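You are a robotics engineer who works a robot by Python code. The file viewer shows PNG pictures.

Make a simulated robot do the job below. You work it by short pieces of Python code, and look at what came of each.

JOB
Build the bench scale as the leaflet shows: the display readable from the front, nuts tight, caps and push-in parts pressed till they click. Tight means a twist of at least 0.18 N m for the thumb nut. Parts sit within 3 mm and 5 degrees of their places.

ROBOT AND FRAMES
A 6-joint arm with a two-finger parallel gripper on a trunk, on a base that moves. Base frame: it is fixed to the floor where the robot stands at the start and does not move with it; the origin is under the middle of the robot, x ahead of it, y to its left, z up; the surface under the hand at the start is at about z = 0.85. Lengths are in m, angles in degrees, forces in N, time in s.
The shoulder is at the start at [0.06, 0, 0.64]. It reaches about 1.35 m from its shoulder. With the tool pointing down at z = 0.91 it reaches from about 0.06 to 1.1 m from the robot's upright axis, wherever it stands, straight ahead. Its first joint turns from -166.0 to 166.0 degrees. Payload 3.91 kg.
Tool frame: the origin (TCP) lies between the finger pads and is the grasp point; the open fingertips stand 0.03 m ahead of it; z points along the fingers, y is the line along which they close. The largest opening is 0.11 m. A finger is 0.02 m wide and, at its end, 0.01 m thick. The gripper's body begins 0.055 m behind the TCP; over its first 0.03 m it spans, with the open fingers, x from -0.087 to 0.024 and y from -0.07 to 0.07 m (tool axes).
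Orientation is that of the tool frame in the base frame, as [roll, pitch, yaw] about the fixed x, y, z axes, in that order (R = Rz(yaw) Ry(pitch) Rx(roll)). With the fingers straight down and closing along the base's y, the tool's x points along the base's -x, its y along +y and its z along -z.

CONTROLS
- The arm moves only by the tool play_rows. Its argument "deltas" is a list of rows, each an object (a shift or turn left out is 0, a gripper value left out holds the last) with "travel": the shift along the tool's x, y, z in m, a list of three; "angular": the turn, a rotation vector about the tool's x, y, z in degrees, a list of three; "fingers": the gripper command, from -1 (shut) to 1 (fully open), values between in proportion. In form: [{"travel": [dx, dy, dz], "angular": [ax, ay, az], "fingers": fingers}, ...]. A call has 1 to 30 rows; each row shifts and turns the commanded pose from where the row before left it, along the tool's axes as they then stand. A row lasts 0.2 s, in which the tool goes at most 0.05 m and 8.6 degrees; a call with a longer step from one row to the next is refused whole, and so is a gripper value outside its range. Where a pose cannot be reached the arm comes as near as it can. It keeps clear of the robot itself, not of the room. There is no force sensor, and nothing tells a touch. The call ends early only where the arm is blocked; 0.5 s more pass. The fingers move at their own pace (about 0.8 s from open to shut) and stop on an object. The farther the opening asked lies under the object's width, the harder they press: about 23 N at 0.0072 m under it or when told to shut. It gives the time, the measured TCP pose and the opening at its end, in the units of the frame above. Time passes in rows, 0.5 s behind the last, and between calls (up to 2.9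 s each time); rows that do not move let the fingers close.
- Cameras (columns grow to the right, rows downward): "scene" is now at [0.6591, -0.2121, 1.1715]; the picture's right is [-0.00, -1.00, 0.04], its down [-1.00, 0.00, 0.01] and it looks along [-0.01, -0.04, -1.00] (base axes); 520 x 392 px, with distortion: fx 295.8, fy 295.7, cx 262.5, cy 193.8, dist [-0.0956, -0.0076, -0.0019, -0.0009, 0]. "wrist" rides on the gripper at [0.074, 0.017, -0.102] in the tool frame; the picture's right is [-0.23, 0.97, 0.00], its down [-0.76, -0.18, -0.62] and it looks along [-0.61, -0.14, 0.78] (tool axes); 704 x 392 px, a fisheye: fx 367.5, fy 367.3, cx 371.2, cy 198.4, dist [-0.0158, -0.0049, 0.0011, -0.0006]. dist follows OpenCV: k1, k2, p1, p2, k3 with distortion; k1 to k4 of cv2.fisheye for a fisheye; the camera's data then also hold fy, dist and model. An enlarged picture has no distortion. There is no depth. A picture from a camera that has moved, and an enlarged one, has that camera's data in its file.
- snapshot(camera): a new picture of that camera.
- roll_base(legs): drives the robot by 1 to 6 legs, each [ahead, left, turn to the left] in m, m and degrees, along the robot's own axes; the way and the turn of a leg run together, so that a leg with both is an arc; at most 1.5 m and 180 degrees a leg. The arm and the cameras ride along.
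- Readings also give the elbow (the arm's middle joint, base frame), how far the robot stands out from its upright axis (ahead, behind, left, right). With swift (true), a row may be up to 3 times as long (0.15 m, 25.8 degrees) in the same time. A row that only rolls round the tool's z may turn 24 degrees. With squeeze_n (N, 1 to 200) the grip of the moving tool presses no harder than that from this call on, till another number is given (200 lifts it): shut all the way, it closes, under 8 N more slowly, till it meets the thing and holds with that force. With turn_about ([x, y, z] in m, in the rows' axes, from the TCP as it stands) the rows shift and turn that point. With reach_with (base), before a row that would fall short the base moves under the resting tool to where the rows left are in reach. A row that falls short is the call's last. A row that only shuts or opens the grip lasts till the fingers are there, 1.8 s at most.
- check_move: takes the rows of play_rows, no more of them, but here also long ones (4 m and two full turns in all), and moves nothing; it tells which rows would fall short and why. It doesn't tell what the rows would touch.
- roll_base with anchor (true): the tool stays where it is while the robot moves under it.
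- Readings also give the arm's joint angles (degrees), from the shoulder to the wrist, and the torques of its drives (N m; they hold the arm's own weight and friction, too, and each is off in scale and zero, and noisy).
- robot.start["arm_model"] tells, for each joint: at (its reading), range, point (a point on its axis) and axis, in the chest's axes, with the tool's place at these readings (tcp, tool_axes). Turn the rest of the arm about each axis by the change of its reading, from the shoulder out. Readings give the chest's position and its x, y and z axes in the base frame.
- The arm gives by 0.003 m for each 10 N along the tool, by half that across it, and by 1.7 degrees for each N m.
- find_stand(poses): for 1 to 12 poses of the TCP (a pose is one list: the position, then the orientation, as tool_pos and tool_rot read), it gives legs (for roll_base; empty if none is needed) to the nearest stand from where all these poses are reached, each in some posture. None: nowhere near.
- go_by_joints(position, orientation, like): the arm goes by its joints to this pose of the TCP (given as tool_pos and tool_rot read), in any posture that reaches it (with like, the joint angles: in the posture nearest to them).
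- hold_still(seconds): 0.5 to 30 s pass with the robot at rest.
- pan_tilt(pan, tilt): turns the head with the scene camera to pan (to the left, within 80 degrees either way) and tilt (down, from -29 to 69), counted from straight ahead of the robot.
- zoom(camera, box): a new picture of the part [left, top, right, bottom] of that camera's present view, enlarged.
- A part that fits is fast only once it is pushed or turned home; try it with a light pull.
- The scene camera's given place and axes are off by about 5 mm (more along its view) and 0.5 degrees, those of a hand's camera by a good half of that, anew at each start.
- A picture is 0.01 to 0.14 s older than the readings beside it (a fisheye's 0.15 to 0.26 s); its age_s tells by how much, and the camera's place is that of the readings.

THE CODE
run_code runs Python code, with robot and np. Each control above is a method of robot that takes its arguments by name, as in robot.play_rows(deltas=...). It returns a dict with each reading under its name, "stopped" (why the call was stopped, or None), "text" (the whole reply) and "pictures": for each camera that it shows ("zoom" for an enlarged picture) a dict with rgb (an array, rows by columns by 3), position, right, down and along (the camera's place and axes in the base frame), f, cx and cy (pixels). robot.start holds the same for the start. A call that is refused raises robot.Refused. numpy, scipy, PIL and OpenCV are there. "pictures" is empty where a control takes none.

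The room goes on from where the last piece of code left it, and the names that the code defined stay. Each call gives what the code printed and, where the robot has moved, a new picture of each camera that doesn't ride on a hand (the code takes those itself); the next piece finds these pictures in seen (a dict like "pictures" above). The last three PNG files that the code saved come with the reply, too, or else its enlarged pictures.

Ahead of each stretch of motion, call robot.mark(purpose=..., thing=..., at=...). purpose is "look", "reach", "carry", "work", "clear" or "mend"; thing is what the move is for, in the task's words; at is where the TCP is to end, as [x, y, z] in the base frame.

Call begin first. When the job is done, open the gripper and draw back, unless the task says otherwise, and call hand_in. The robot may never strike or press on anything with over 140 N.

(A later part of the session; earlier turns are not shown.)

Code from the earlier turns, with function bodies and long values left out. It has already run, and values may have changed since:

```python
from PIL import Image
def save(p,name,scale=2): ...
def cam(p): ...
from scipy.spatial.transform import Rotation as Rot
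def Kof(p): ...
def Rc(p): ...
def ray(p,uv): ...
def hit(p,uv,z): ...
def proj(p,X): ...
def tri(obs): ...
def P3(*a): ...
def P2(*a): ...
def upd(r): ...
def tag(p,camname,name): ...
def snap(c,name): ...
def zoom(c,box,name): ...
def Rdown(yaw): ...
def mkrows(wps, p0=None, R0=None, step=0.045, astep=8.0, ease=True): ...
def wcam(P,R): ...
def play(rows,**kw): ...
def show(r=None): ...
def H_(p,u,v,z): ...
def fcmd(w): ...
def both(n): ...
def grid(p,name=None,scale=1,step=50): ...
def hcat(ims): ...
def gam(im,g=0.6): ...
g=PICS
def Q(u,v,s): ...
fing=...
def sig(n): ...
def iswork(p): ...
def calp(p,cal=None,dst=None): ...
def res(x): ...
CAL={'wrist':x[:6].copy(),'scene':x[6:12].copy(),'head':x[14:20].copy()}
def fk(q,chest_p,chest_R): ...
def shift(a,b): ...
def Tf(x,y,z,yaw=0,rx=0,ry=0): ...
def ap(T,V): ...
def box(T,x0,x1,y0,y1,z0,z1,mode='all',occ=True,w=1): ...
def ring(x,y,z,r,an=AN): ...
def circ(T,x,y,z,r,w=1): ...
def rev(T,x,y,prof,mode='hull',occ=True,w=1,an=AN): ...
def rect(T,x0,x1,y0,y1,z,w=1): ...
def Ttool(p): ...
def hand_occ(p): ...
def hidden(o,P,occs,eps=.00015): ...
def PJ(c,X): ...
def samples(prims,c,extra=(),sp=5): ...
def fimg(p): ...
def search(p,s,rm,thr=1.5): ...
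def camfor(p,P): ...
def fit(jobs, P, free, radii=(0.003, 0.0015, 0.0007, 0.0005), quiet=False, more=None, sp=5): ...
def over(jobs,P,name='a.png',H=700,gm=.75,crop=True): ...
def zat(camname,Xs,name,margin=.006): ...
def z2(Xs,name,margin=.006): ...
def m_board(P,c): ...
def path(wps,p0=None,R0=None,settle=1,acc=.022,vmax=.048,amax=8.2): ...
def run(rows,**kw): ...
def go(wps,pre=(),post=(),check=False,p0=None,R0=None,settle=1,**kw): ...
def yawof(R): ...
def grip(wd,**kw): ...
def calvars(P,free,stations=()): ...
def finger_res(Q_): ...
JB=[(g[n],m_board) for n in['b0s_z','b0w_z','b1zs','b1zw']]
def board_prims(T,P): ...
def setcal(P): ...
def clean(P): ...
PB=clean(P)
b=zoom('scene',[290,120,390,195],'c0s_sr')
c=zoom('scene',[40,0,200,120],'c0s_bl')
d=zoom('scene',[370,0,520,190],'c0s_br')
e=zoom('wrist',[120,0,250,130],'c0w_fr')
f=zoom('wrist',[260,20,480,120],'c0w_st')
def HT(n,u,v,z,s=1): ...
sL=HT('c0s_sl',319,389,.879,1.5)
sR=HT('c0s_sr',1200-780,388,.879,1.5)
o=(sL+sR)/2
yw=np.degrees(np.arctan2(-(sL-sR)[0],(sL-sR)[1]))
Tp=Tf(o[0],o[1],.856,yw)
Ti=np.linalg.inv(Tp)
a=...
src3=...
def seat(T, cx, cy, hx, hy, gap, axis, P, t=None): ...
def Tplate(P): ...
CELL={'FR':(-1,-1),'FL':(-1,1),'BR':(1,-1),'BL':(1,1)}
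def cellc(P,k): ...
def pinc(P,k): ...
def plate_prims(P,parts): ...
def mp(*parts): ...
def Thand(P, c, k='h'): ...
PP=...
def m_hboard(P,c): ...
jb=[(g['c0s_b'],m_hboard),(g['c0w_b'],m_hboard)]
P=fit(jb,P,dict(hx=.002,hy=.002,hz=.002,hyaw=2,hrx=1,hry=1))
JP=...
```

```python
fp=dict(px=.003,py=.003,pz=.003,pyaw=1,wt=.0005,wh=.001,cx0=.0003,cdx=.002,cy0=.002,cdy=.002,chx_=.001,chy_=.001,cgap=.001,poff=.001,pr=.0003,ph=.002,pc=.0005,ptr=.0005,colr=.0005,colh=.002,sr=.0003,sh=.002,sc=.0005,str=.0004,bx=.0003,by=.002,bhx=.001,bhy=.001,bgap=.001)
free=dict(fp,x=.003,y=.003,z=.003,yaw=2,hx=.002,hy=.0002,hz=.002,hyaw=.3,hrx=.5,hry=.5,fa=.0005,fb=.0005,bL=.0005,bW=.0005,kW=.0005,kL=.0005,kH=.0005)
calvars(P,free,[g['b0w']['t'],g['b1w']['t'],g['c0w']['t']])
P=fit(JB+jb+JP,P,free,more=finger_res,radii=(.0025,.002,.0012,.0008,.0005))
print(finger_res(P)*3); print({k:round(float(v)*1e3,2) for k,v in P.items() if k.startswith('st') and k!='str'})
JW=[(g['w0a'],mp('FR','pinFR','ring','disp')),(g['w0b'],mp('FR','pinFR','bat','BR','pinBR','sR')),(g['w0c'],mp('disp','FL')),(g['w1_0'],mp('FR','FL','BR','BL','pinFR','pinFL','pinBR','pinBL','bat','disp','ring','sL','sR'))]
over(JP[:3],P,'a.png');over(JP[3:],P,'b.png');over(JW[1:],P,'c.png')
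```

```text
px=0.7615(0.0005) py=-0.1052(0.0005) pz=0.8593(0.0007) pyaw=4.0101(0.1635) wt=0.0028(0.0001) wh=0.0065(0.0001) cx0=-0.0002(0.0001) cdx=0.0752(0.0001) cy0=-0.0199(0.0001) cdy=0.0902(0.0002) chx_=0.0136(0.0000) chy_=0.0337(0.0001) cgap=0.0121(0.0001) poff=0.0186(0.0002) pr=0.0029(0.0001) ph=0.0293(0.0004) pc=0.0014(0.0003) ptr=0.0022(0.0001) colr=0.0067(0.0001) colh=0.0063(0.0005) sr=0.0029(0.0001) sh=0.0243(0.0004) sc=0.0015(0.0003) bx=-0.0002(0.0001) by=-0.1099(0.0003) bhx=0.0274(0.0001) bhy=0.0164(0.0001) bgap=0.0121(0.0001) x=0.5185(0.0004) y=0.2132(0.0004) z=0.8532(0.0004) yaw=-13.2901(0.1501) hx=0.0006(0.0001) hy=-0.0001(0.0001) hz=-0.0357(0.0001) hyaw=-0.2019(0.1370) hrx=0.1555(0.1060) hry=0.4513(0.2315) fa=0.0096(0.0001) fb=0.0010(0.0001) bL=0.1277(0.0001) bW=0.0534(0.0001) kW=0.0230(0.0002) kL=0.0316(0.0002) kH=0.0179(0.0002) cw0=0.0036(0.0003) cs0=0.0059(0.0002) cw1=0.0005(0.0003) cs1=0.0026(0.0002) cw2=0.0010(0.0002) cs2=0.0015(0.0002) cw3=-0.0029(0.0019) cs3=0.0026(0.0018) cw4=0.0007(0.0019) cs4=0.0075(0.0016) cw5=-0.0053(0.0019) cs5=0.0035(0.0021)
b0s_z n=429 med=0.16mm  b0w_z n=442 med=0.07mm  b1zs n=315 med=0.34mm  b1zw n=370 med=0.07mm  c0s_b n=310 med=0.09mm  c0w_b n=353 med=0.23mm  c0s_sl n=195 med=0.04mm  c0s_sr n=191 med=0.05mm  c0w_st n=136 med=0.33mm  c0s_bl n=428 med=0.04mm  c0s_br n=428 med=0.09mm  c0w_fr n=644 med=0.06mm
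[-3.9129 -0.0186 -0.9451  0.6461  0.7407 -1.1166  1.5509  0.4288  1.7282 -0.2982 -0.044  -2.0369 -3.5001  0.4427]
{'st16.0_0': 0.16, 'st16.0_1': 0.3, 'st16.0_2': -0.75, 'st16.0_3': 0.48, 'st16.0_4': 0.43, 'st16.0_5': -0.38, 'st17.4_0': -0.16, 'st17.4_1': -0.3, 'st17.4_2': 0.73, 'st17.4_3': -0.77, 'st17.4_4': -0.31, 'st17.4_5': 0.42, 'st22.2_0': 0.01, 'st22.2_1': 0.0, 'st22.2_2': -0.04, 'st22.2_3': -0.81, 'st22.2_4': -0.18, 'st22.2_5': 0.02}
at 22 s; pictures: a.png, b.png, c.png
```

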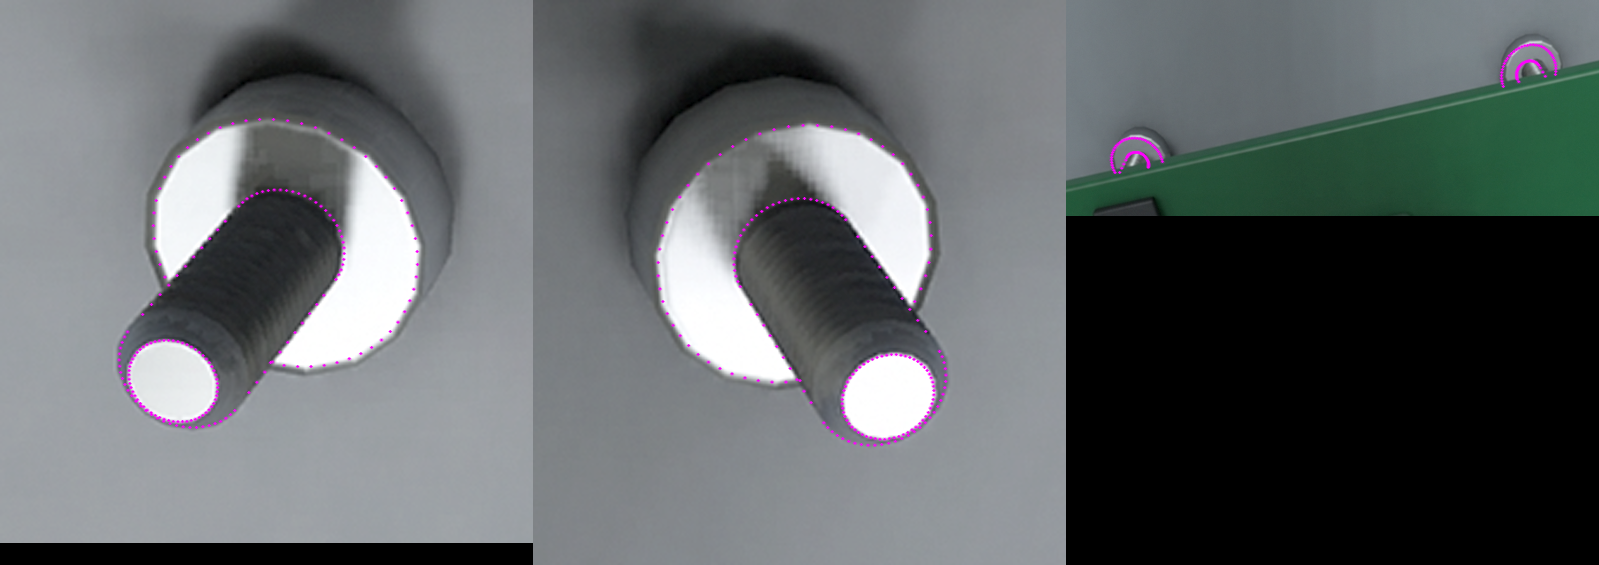

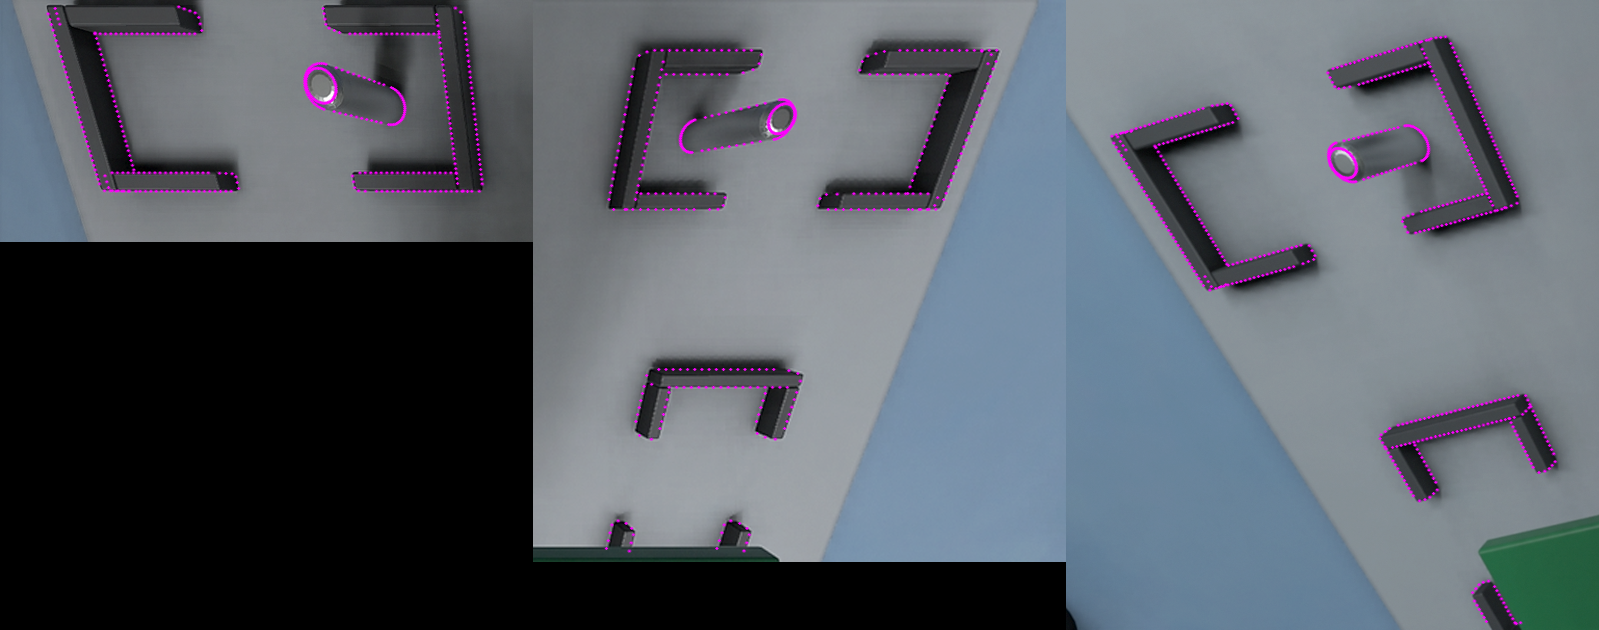

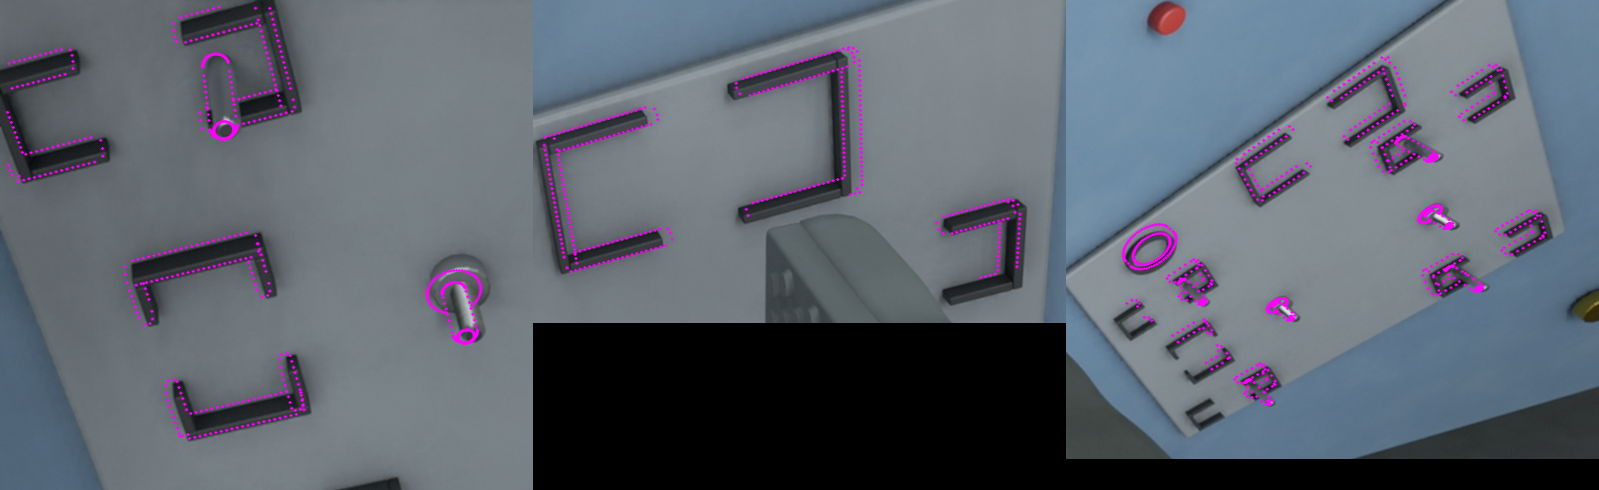

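```python
def board_prims(T,P):
    L,W,th=P['bL']/2,P['bW']/2,P['bth']
    r_=rect(T,-W,W,-L,L,0); r_['E']=[(0,1),(2,3)]
    o=[box(T,-W,W,-L,L,-th,0,'none'),r_,box(T,-P['kW']/2,P['kW']/2,-P['kL']/2,P['kL']/2,0,P['kH'],'none')]
    for s in(1,-1):
        o+=[circ(T,0,s*P['bh'],0,P['br'],2), box(T,s*P['chx']-.004,s*P['chx']+.004,s*P['chy']-P['chl'],s*P['chy']+P['chl'],0,P['chh'],'hull',w=1.5)]
    return o
P['dy']=.0125;P['rgy']=-.098
fw={}
for t in(g['w0a']['t'],g['w1_0']['t']):
    for i in range(6): k='st%s_%d'%(t,i);P[k]=0.;P['_'+k]=0;fw[k]=.002 if i<3 else .005
fd=dict(dx=.002,dy=.003,dhx=.001,dhy=.001,dgap=.001,rgx=.002,rgy=.002,rgo=.001,rgi=.001,rgh=.001)
P=fit(JW,P,dict(fw,**fd),radii=(.003,.002,.001))
free=dict(fp,**fd,x=.003,y=.003,z=.003,yaw=2,hx=.002,hy=.0002,hz=.002,hyaw=.3,hrx=.5,hry=.5,fa=.0005,fb=.0005,bL=.0005,br=.0002,chx=.0005,chy=.0005,chh=.0005)
for i in range(6): CAL['wrist'][i]=P['cw%d'%i];CAL['scene'][i]=P['cs%d'%i]
calvars(P,free,[g[n]['t'] for n in('b0w','b1w','c0w','w0a','w1_0')])
P['_cx0']=0;P['_bx']=0;P['_hy']=0;P['_hyaw']=0
P=fit(JB+jb+JP+JW,P,free,more=finger_res,radii=(.0015,.0012,.001,.0008,.0005))
print(finger_res(P)*3); print({k:round(float(v)*1e3,2) for k,v in P.items() if k.startswith('st') and k!='str'})
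over([JP[2],JP[5]],P,'a.png');over([JB[2],jb[1]],P,'b.png');over(JW[:3],P,'c.png')
```

```text
dx=-0.1284(0.0001) dy=0.0104(0.0001) dhx=0.0204(0.0000) dhy=0.0436(0.0000) dgap=0.0122(0.0001) rgx=-0.1284(0.0002) rgy=-0.1000(0.0001) rgo=0.0165(0.0001) rgi=0.0124(0.0001) rgh=0.0058(0.0004)
w0a n=591 med=0.08mm  w0b n=663 med=0.15mm  w0c n=323 med=0.04mm  w1_0 n=987 med=1.07mm
px=0.7618(0.0004) py=-0.1050(0.0004) pz=0.8600(0.0005) pyaw=4.0184(0.1001) wt=0.0029(0.0000) wh=0.0064(0.0001) cx0=-0.0001(0.0001) cdx=0.0751(0.0001) cy0=-0.0199(0.0001) cdy=0.0900(0.0001) chx_=0.0136(0.0000) chy_=0.0336(0.0000) cgap=0.0121(0.0001) poff=0.0181(0.0001) pr=0.0030(0.0000) ph=0.0279(0.0003) pc=0.0013(0.0003) ptr=0.0022(0.0001) colr=0.0067(0.0001) colh=0.0058(0.0002) sr=0.0029(0.0001) sh=0.0237(0.0002) sc=0.0017(0.0003) bx=-0.0001(0.0001) by=-0.1099(0.0001) bhx=0.0274(0.0001) bhy=0.0164(0.0001) bgap=0.0121(0.0001) dx=-0.1282(0.0001) dy=0.0102(0.0001) dhx=0.0204(0.0000) dhy=0.0435(0.0001) dgap=0.0122(0.0002) rgx=-0.1282(0.0002) rgy=-0.0999(0.0001) rgo=0.0164(0.0001) rgi=0.0123(0.0001) rgh=0.0056(0.0004) x=0.5186(0.0004) y=0.2131(0.0004) z=0.8534(0.0004) yaw=-13.1810(0.1257) hx=0.0005(0.0001) hy=-0.0001(0.0001) hz=-0.0358(0.0001) hyaw=-0.1427(0.1075) hrx=0.0660(0.0944) hry=0.4316(0.2531) fa=0.0096(0.0001) fb=0.0009(0.0001) bL=0.1277(0.0001) br=0.0038(0.0000) chx=0.0189(0.0001) chy=0.0271(0.0001) chh=0.0019(0.0001) cw0=0.0040(0.0002) cs0=0.0060(0.0002) cw1=0.0002(0.0002) cs1=0.0029(0.0002) cw2=0.0011(0.0002) cs2=0.0016(0.0002) cw3=-0.0052(0.0013) cs3=0.0047(0.0016) cw4=-0.0011(0.0013) cs4=0.0075(0.0014) cw5=-0.0059(0.0014) cs5=0.0041(0.0015)
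b0s_z n=235 med=0.15mm  b0w_z n=242 med=0.07mm  b1zs n=180 med=0.14mm  b1zw n=187 med=0.13mm  c0s_b n=199 med=0.06mm  c0w_b n=219 med=0.19mm  c0s_sl n=195 med=0.04mm  c0s_sr n=193 med=0.05mm  c0w_st n=137 med=0.33mm  c0s_bl n=426 med=0.05mm  c0s_br n=427 med=0.08mm  c0w_fr n=642 med=0.07mm  w0a n=596 med=0.07mm  w0b n=660 med=0.10mm  w0c n=324 med=0.03mm  w1_0 n=1004 med=1.10mm
[-4.9471 -0.2562 -1.929   0.9447  0.049  -1.8293  1.1579  0.2988  0.7592 -0.366  -0.724  -2.642  -5.1698  0.9221]
{'st16.0_0': 0.09, 'st16.0_1': 0.36, 'st16.0_2': -0.65, 'st16.0_3': 0.15, 'st16.0_4': 0.02, 'st16.0_5': 0.21, 'st17.4_0': -0.09, 'st17.4_1': -0.36, 'st17.4_2': 0.64, 'st17.4_3': -0.03, 'st17.4_4': -0.11, 'st17.4_5': -0.18, 'st22.2_0': 0.18, 'st22.2_1': 0.21, 'st22.2_2': 0.18, 'st22.2_3': -0.8, 'st22.2_4': -0.54, 'st22.2_5': 0.61, 'st6.6_0': -0.1, 'st6.6_1': -0.19, 'st6.6_2': -0.29, 'st6.6_3': -1.02, 'st6.6_4': 0.8, 'st6.6_5': -1.98, 'st10.0_0': -0.09, 'st10.0_1': -0.02, 'st10.0_2': 0.09, 'st10.0_3': -0.51, 'st10.0_4': -0.61, 'st10.0_5': 1.19}
at 22 s; pictures: a.png, b.png, c.png
```

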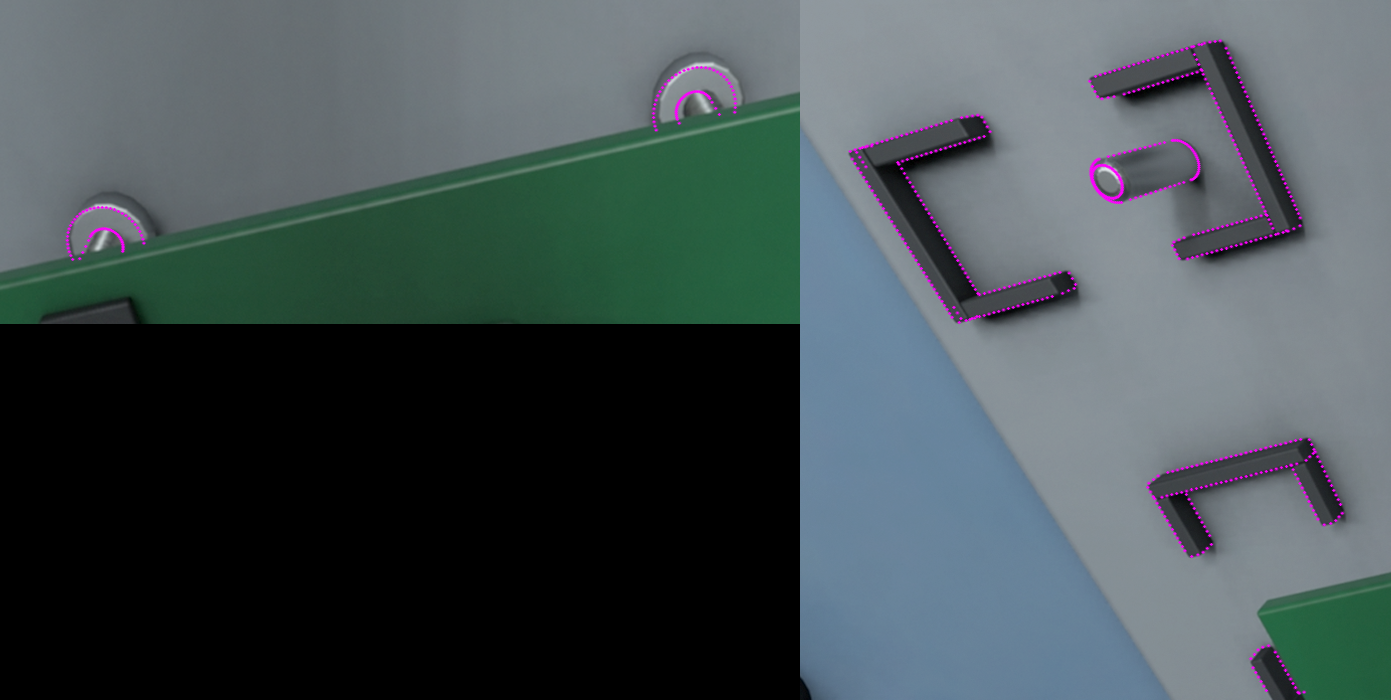

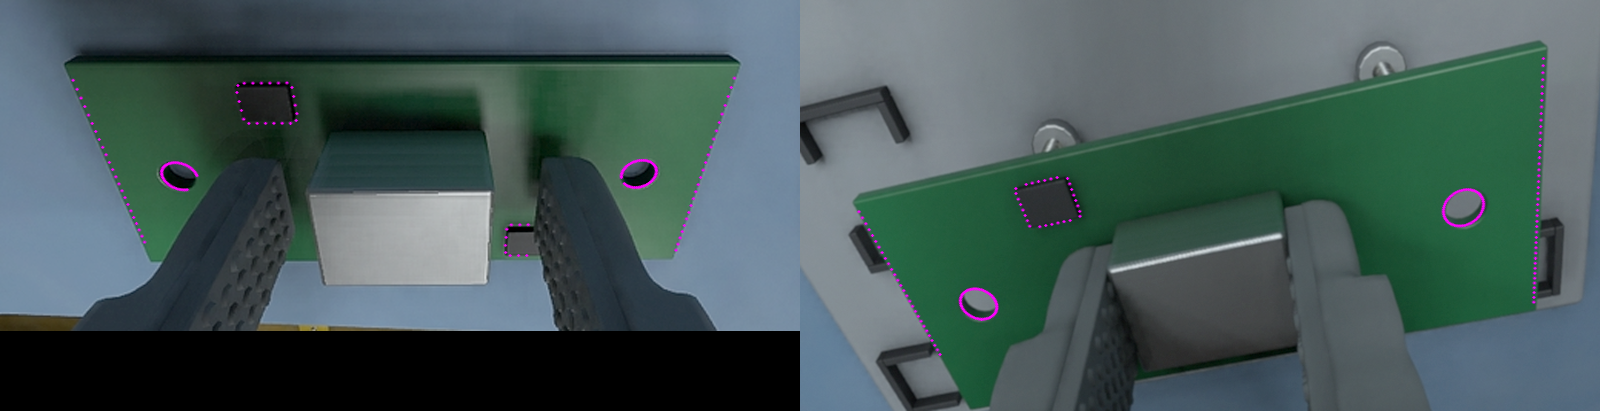

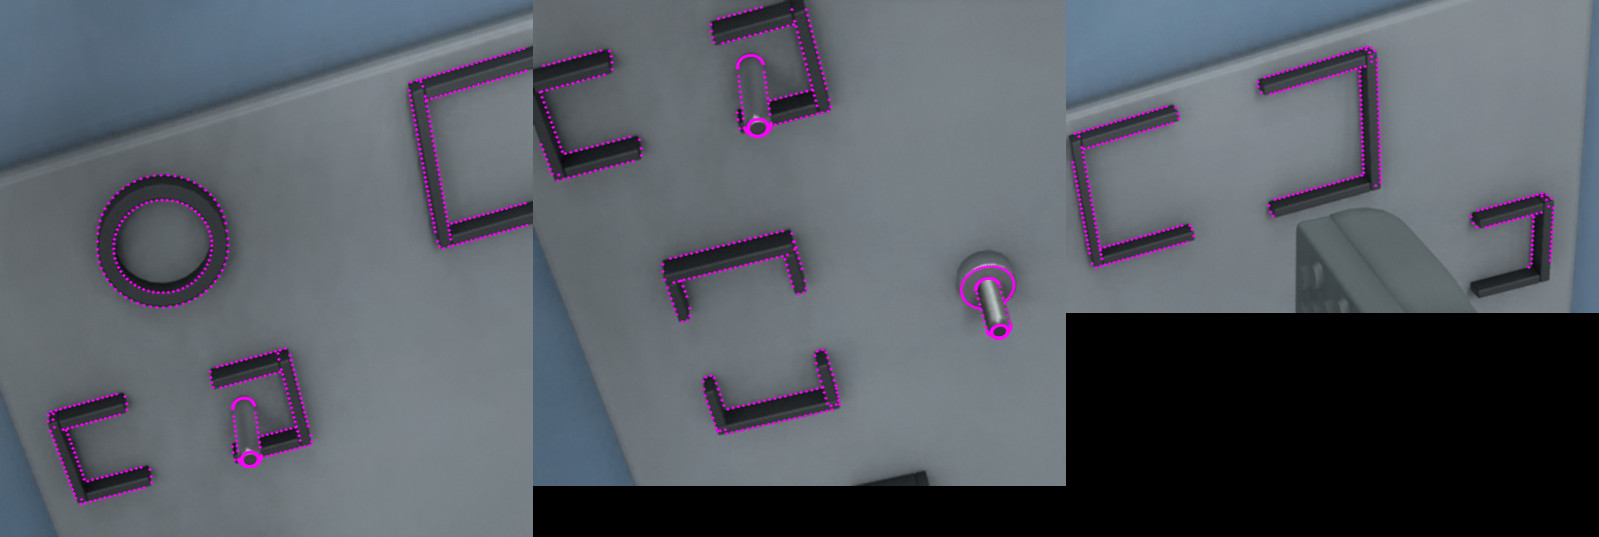

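```python
setcal(P); Pall=dict(P)
def clean(P): return {k:float(v) for k,v in P.items() if not(k.startswith('_') or (k[:2] in('cw','cs','st') and k[2].isdigit()))}
M=clean(P)
M.update(cx0=0,cdx=.075,cy0=-.02,cdy=.09,poff=.018,bx=0,by=-.11,dx=-.128,dy=.01,rgx=-.128,rgy=-.10)
FLIP=np.diag([-1.,1,-1,1])
def Hrel(P,k='h'): return FLIP@Tf(P[k+'x'],P[k+'y'],P[k+'z'],P[k+'yaw'],P.get(k+'rx',0),P.get(k+'ry',0))
def toolfor(Tpart,P,level=True):
    Q_=dict(P)
    if level: Q_['hrx']=Q_['hry']=0
    T=Tpart@np.linalg.inv(Hrel(Q_));return T[:3,3].copy(),T[:3,:3].copy()
Pg,Rg=toolfor(Tplate(M)@Tf(0,0,.031),M);print(Pg,yawof(Rg))
go([dict(p=Pg+[0,0,.02],R=Rg),dict(p=Pg,v=.015)])
w,s=both('c1')
save(w,'w.png',2);save(s,'s.png',2)
```

```text
[ 0.7613 -0.105   0.9268] 4.1610705502537755
t 23.7 rows 5 p [ 0.7609 -0.1046  0.9248] err mm [-0.4  0.4 -2. ] deg [-0.08 -0.31  0.04] w 0.0309 q [8.5, 11.1, 0.0, 91.9, 0.0, 76.4, -12.7] tq [0.31, -33.41, -0.43, -20.49, -0.07, -0.07, -0.03]
at 24 s; pictures: scene, w.png, s.png
```

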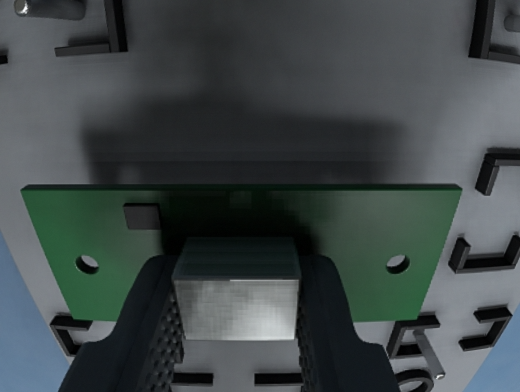

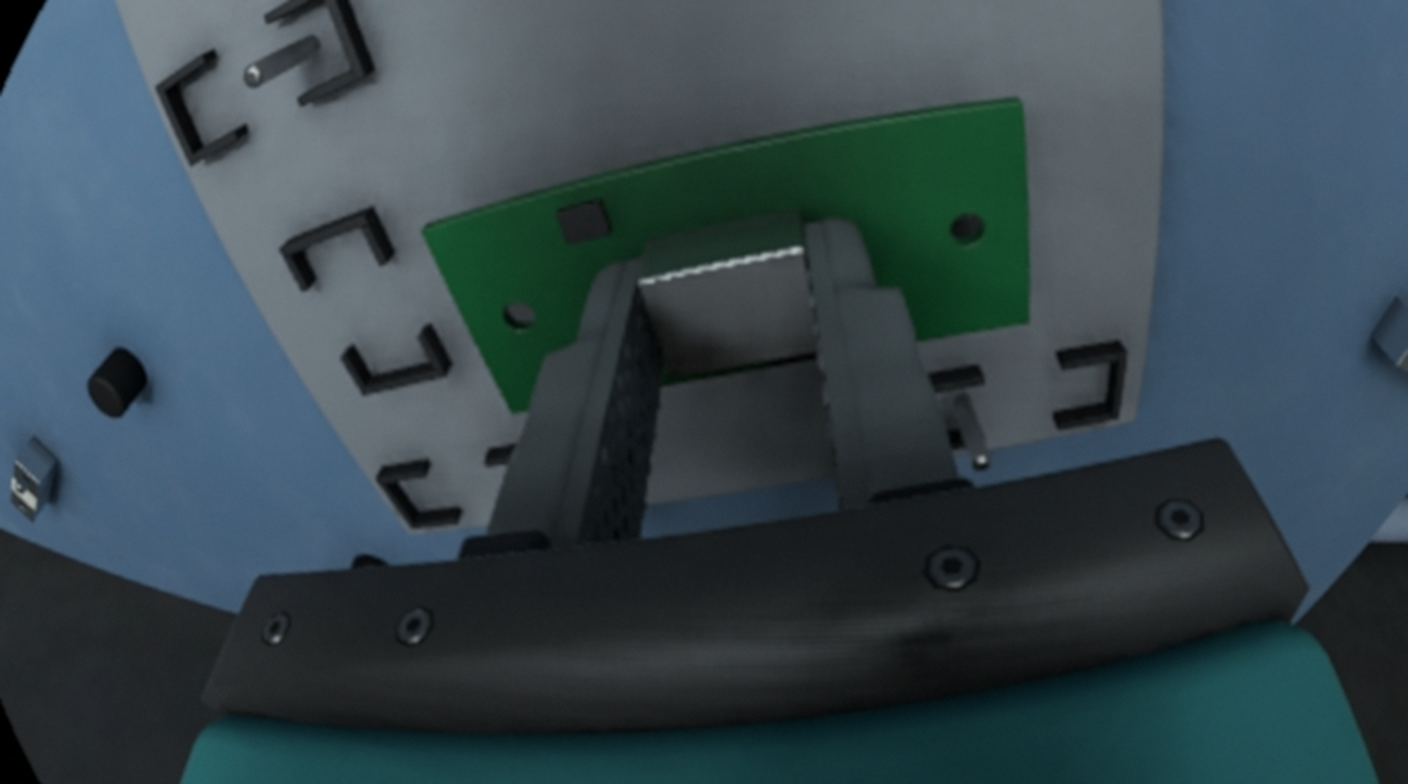

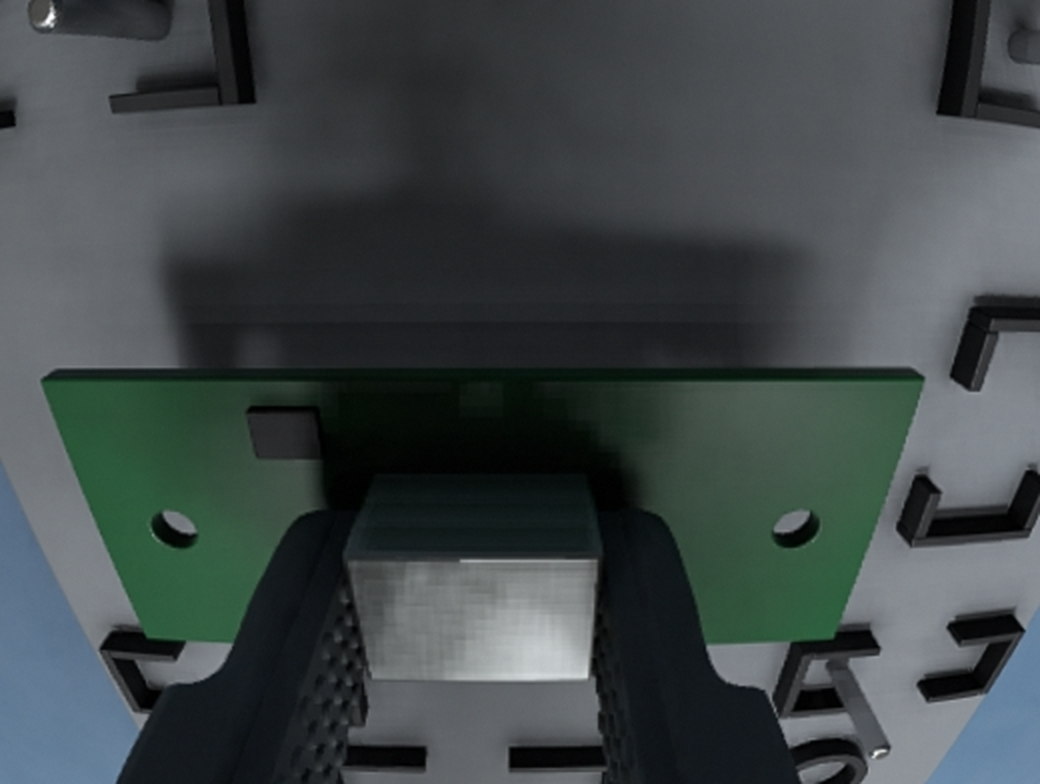

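```python
J1=[(zoom('scene',[400,140,520,280],'c1s_a'),mp('bat'),m_hboard),(zoom('scene',[375,290,520,392],'c1s_b'),mp('FR','pinFR'),m_hboard),(zoom('scene',[0,0,140,70],'c1s_c'),mp('BL','pinBL'),m_hboard),(zoom('scene',[430,0,520,70],'c1s_d'),mp('BR'),m_hboard),
    (zoom('wrist',[70,0,240,200],'c1w_a'),mp('FR','pinFR','bat'),m_hboard),(zoom('wrist',[450,150,580,250],'c1w_b'),mp('BL','pinBL'),m_hboard)]
fpose=dict(px=.002,py=.002,pz=.002,pyaw=.5)
P=fit(J1,M,fpose,radii=(.002,.0012,.0007,.0005))
for sub in (J1[:4],J1[4:]): fit(sub,P,fpose,radii=(.001,.0007,.0005))
over(J1[:3],P,'a.png');over(J1[4:],P,'b.png')
print('holes in plate frame',ap(np.linalg.inv(Tplate(P))@Thand(P,g['c1w']),[[0,.05,0],[0,-.05,0]]))
```

```text
px=0.7616(0.0000) py=-0.1047(0.0000) pz=0.8584(0.0000) pyaw=4.0071(0.0124)
c1s_a n=289 med=0.15mm  c1s_b n=141 med=0.16mm  c1s_c n=470 med=0.07mm  c1s_d n=216 med=0.21mm  c1w_a n=657 med=0.18mm  c1w_b n=121 med=0.20mm
px=0.7616(0.0000) py=-0.1049(0.0000) pz=0.8585(0.0000) pyaw=4.0694(0.0147)
c1s_a n=289 med=0.06mm  c1s_b n=142 med=0.12mm  c1s_c n=469 med=0.06mm  c1s_d n=216 med=0.08mm
px=0.7611(0.0000) py=-0.1040(0.0001) pz=0.8589(0.0001) pyaw=4.1489(0.0201)
c1w_a n=659 med=0.07mm  c1w_b n=121 med=0.05mm
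holes in plate frame [[-0.      0.0501  0.0306]
 [ 0.0001 -0.0499  0.0306]]
at 24 s; pictures: a.png, b.png
```

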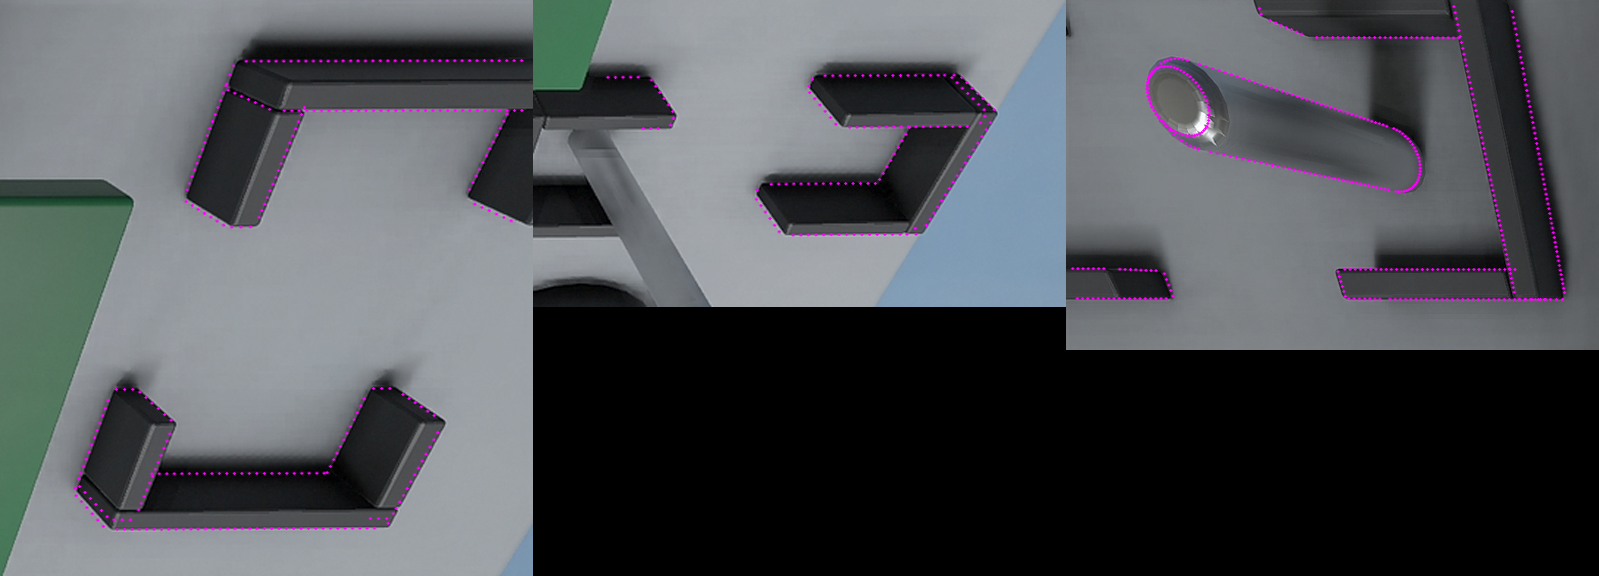

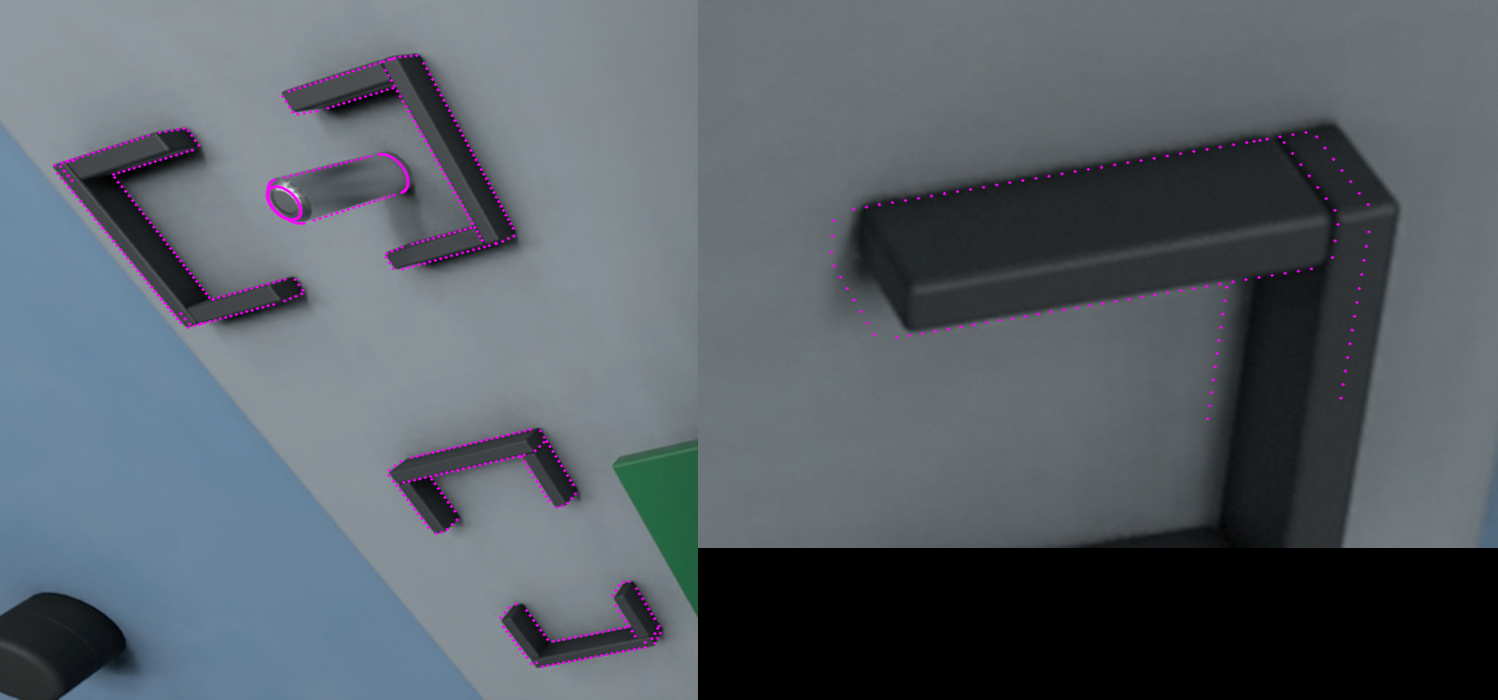

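```python
FS={'wrist':0.,'scene':0.}
def camfor(p,P):
    cal=CAL
    if 'cw0' in P: cal=dict(CAL,wrist=np.array([P['cw%d'%i] for i in range(6)]),scene=np.array([P['cs%d'%i] for i in range(6)]))
    k='st%s_'%p['t'];dst=np.array([P[k+str(i)] for i in range(6)]) if k+'0' in P else None
    c=calp(p,cal,dst)
    if dst is not None: c['tp']=p['tp']+dst[:3];c['tR']=Rot.from_rotvec(dst[3:]).as_matrix()@p['tR']
    k=1+P.get('F'+p['cam'],FS[p['cam']]);c['fy']=c.get('fy',c['f'])*k;c['f']=c['f']*k
    return c
def calvars(P,free,stations=()):
    for i in range(6):
        P.setdefault('cw%d'%i,CAL['wrist'][i]);P.setdefault('cs%d'%i,CAL['scene'][i]);P['_cw%d'%i]=0;P['_cs%d'%i]=0
        free['cw%d'%i]=.003 if i<3 else .006;free['cs%d'%i]=.006 if i<3 else .01
    for t in stations:
        for i in range(6):
            k='st%s_%d'%(t,i);P.setdefault(k,0.);P['_'+k]=0;free[k]=.0007 if i<3 else .002
def finger_res(Q_):
    out=[]
    for n,uv,(sx,sy) in fing:
        p=g[n];c=camfor(p,Q_); out.append((proj(c,c['tp']+c['tR']@[sx*Q_['fa'],sy*(p['w']/2+Q_['fb']),0.03])-uv)/3)
    return np.concatenate(out)
P=dict(Pall);P.update({k:M[k] for k in('cx0','cdx','cy0','cdy','poff','bx','by','dx','dy','rgx','rgy')})
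t1=g['c1w']['t']
for i,v in enumerate([.0002,-.0003,.0015,0,0,0]): P['st%s_%d'%(t1,i)]=v
free={k:v for k,v in dict(fp,**fd).items() if k not in('cx0','cdx','cy0','cdy','poff','bx','by','dx','dy','rgx','rgy')}
free.update(x=.003,y=.003,z=.003,yaw=2,hx=.002,hy=.0002,hz=.002,hyaw=.3,hrx=.5,hry=.5,fa=.0005,fb=.0005,bL=.0005,br=.0002,chx=.0005,chy=.0005,chh=.0005,Fwrist=.01,Fscene=.01)
P.update(Fwrist=0.,Fscene=0.,_Fwrist=0,_Fscene=0)
calvars(P,free,[g[n]['t'] for n in('b0w','b1w','c0w','w0a','c1w')])
JALL=JB+jb+JP+JW[:3]+J1
P=fit(JALL,P,free,more=finger_res,radii=(.0018,.0015,.0012,.001,.0008,.0005))
print(finger_res(P)*3); print({k:round(float(v)*1e3,2) for k,v in P.items() if k.startswith('st') and k!='str'})
over([JP[2],J1[5]],P,'a.png');over([JB[2],jb[1]],P,'b.png');over([JW[3]],P,'c.png',H=1000)
```

```text
px=0.7612(0.0004) py=-0.1048(0.0004) pz=0.8594(0.0004) pyaw=4.0914(0.1227) wt=0.0029(0.0000) wh=0.0065(0.0001) chx_=0.0136(0.0000) chy_=0.0336(0.0000) cgap=0.0121(0.0001) pr=0.0030(0.0000) ph=0.0276(0.0001) pc=0.0011(0.0002) ptr=0.0022(0.0001) colr=0.0067(0.0001) colh=0.0059(0.0002) sr=0.0029(0.0001) sh=0.0237(0.0001) sc=0.0018(0.0003) bhx=0.0274(0.0000) bhy=0.0164(0.0000) bgap=0.0122(0.0001) dhx=0.0204(0.0000) dhy=0.0435(0.0001) dgap=0.0122(0.0002) rgo=0.0164(0.0001) rgi=0.0123(0.0001) rgh=0.0059(0.0002) x=0.5186(0.0005) y=0.2132(0.0005) z=0.8534(0.0005) yaw=-13.2697(0.1471) hx=0.0005(0.0001) hy=-0.0001(0.0001) hz=-0.0358(0.0001) hyaw=-0.1508(0.1256) hrx=0.0135(0.1042) hry=0.3893(0.2761) fa=0.0096(0.0001) fb=0.0009(0.0001) bL=0.1276(0.0001) br=0.0038(0.0000) chx=0.0188(0.0001) chy=0.0271(0.0001) chh=0.0019(0.0001) Fwrist=-0.0016(0.0014) Fscene=0.0012(0.0016) cw0=0.0038(0.0002) cs0=0.0056(0.0002) cw1=0.0004(0.0002) cs1=0.0029(0.0001) cw2=0.0015(0.0002) cs2=0.0019(0.0002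) cw3=-0.0035(0.0013) cs3=0.0038(0.0012) cw4=-0.0005(0.0015) cs4=0.0093(0.0014) cw5=-0.0062(0.0017) cs5=0.0041(0.0018)
b0s_z n=236 med=0.15mm  b0w_z n=243 med=0.07mm  b1zs n=180 med=0.10mm  b1zw n=188 med=0.30mm  c0s_b n=199 med=0.10mm  c0w_b n=219 med=0.22mm  c0s_sl n=195 med=0.03mm  c0s_sr n=193 med=0.04mm  c0w_st n=138 med=0.33mm  c0s_bl n=426 med=0.05mm  c0s_br n=424 med=0.07mm  c0w_fr n=641 med=0.08mm  w0a n=592 med=0.07mm  w0b n=661 med=0.08mm  w0c n=323 med=0.03mm  c1s_a n=288 med=0.05mm  c1s_b n=140 med=0.07mm  c1s_c n=469 med=0.06mm  c1s_d n=217 med=0.03mm  c1w_a n=659 med=0.07mm  c1w_b n=120 med=0.05mm
[-3.2765  0.2204 -0.4529  1.6957  3.8196 -1.7385  4.3292  0.4669  3.6969 -1.054   1.6729 -3.253  -3.1065  0.6251]
{'st16.0_0': 0.21, 'st16.0_1': 0.49, 'st16.0_2': -0.76, 'st16.0_3': 0.02, 'st16.0_4': 0.03, 'st16.0_5': -0.53, 'st17.4_0': -0.21, 'st17.4_1': -0.49, 'st17.4_2': 0.76, 'st17.4_3': -0.4, 'st17.4_4': 0.16, 'st17.4_5': 0.58, 'st22.2_0': -0.19, 'st22.2_1': 0.29, 'st22.2_2': -0.15, 'st22.2_3': -0.17, 'st22.2_4': -1.99, 'st22.2_5': 1.0, 'st6.6_0': 0.25, 'st6.6_1': -0.16, 'st6.6_2': -0.93, 'st6.6_3': -1.92, 'st6.6_4': 0.57, 'st6.6_5': -1.28, 'st10.0_0': -0.09, 'st10.0_1': -0.02, 'st10.0_2': 0.09, 'st10.0_3': -0.51, 'st10.0_4': -0.61, 'st10.0_5': 1.19, 'st23.7_0': -0.03, 'st23.7_1': -0.15, 'st23.7_2': 1.11, 'st23.7_3': 0.33, 'st23.7_4': 0.8, 'st23.7_5': -0.21}
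at 24 s; pictures: a.png, b.png, c.png
```

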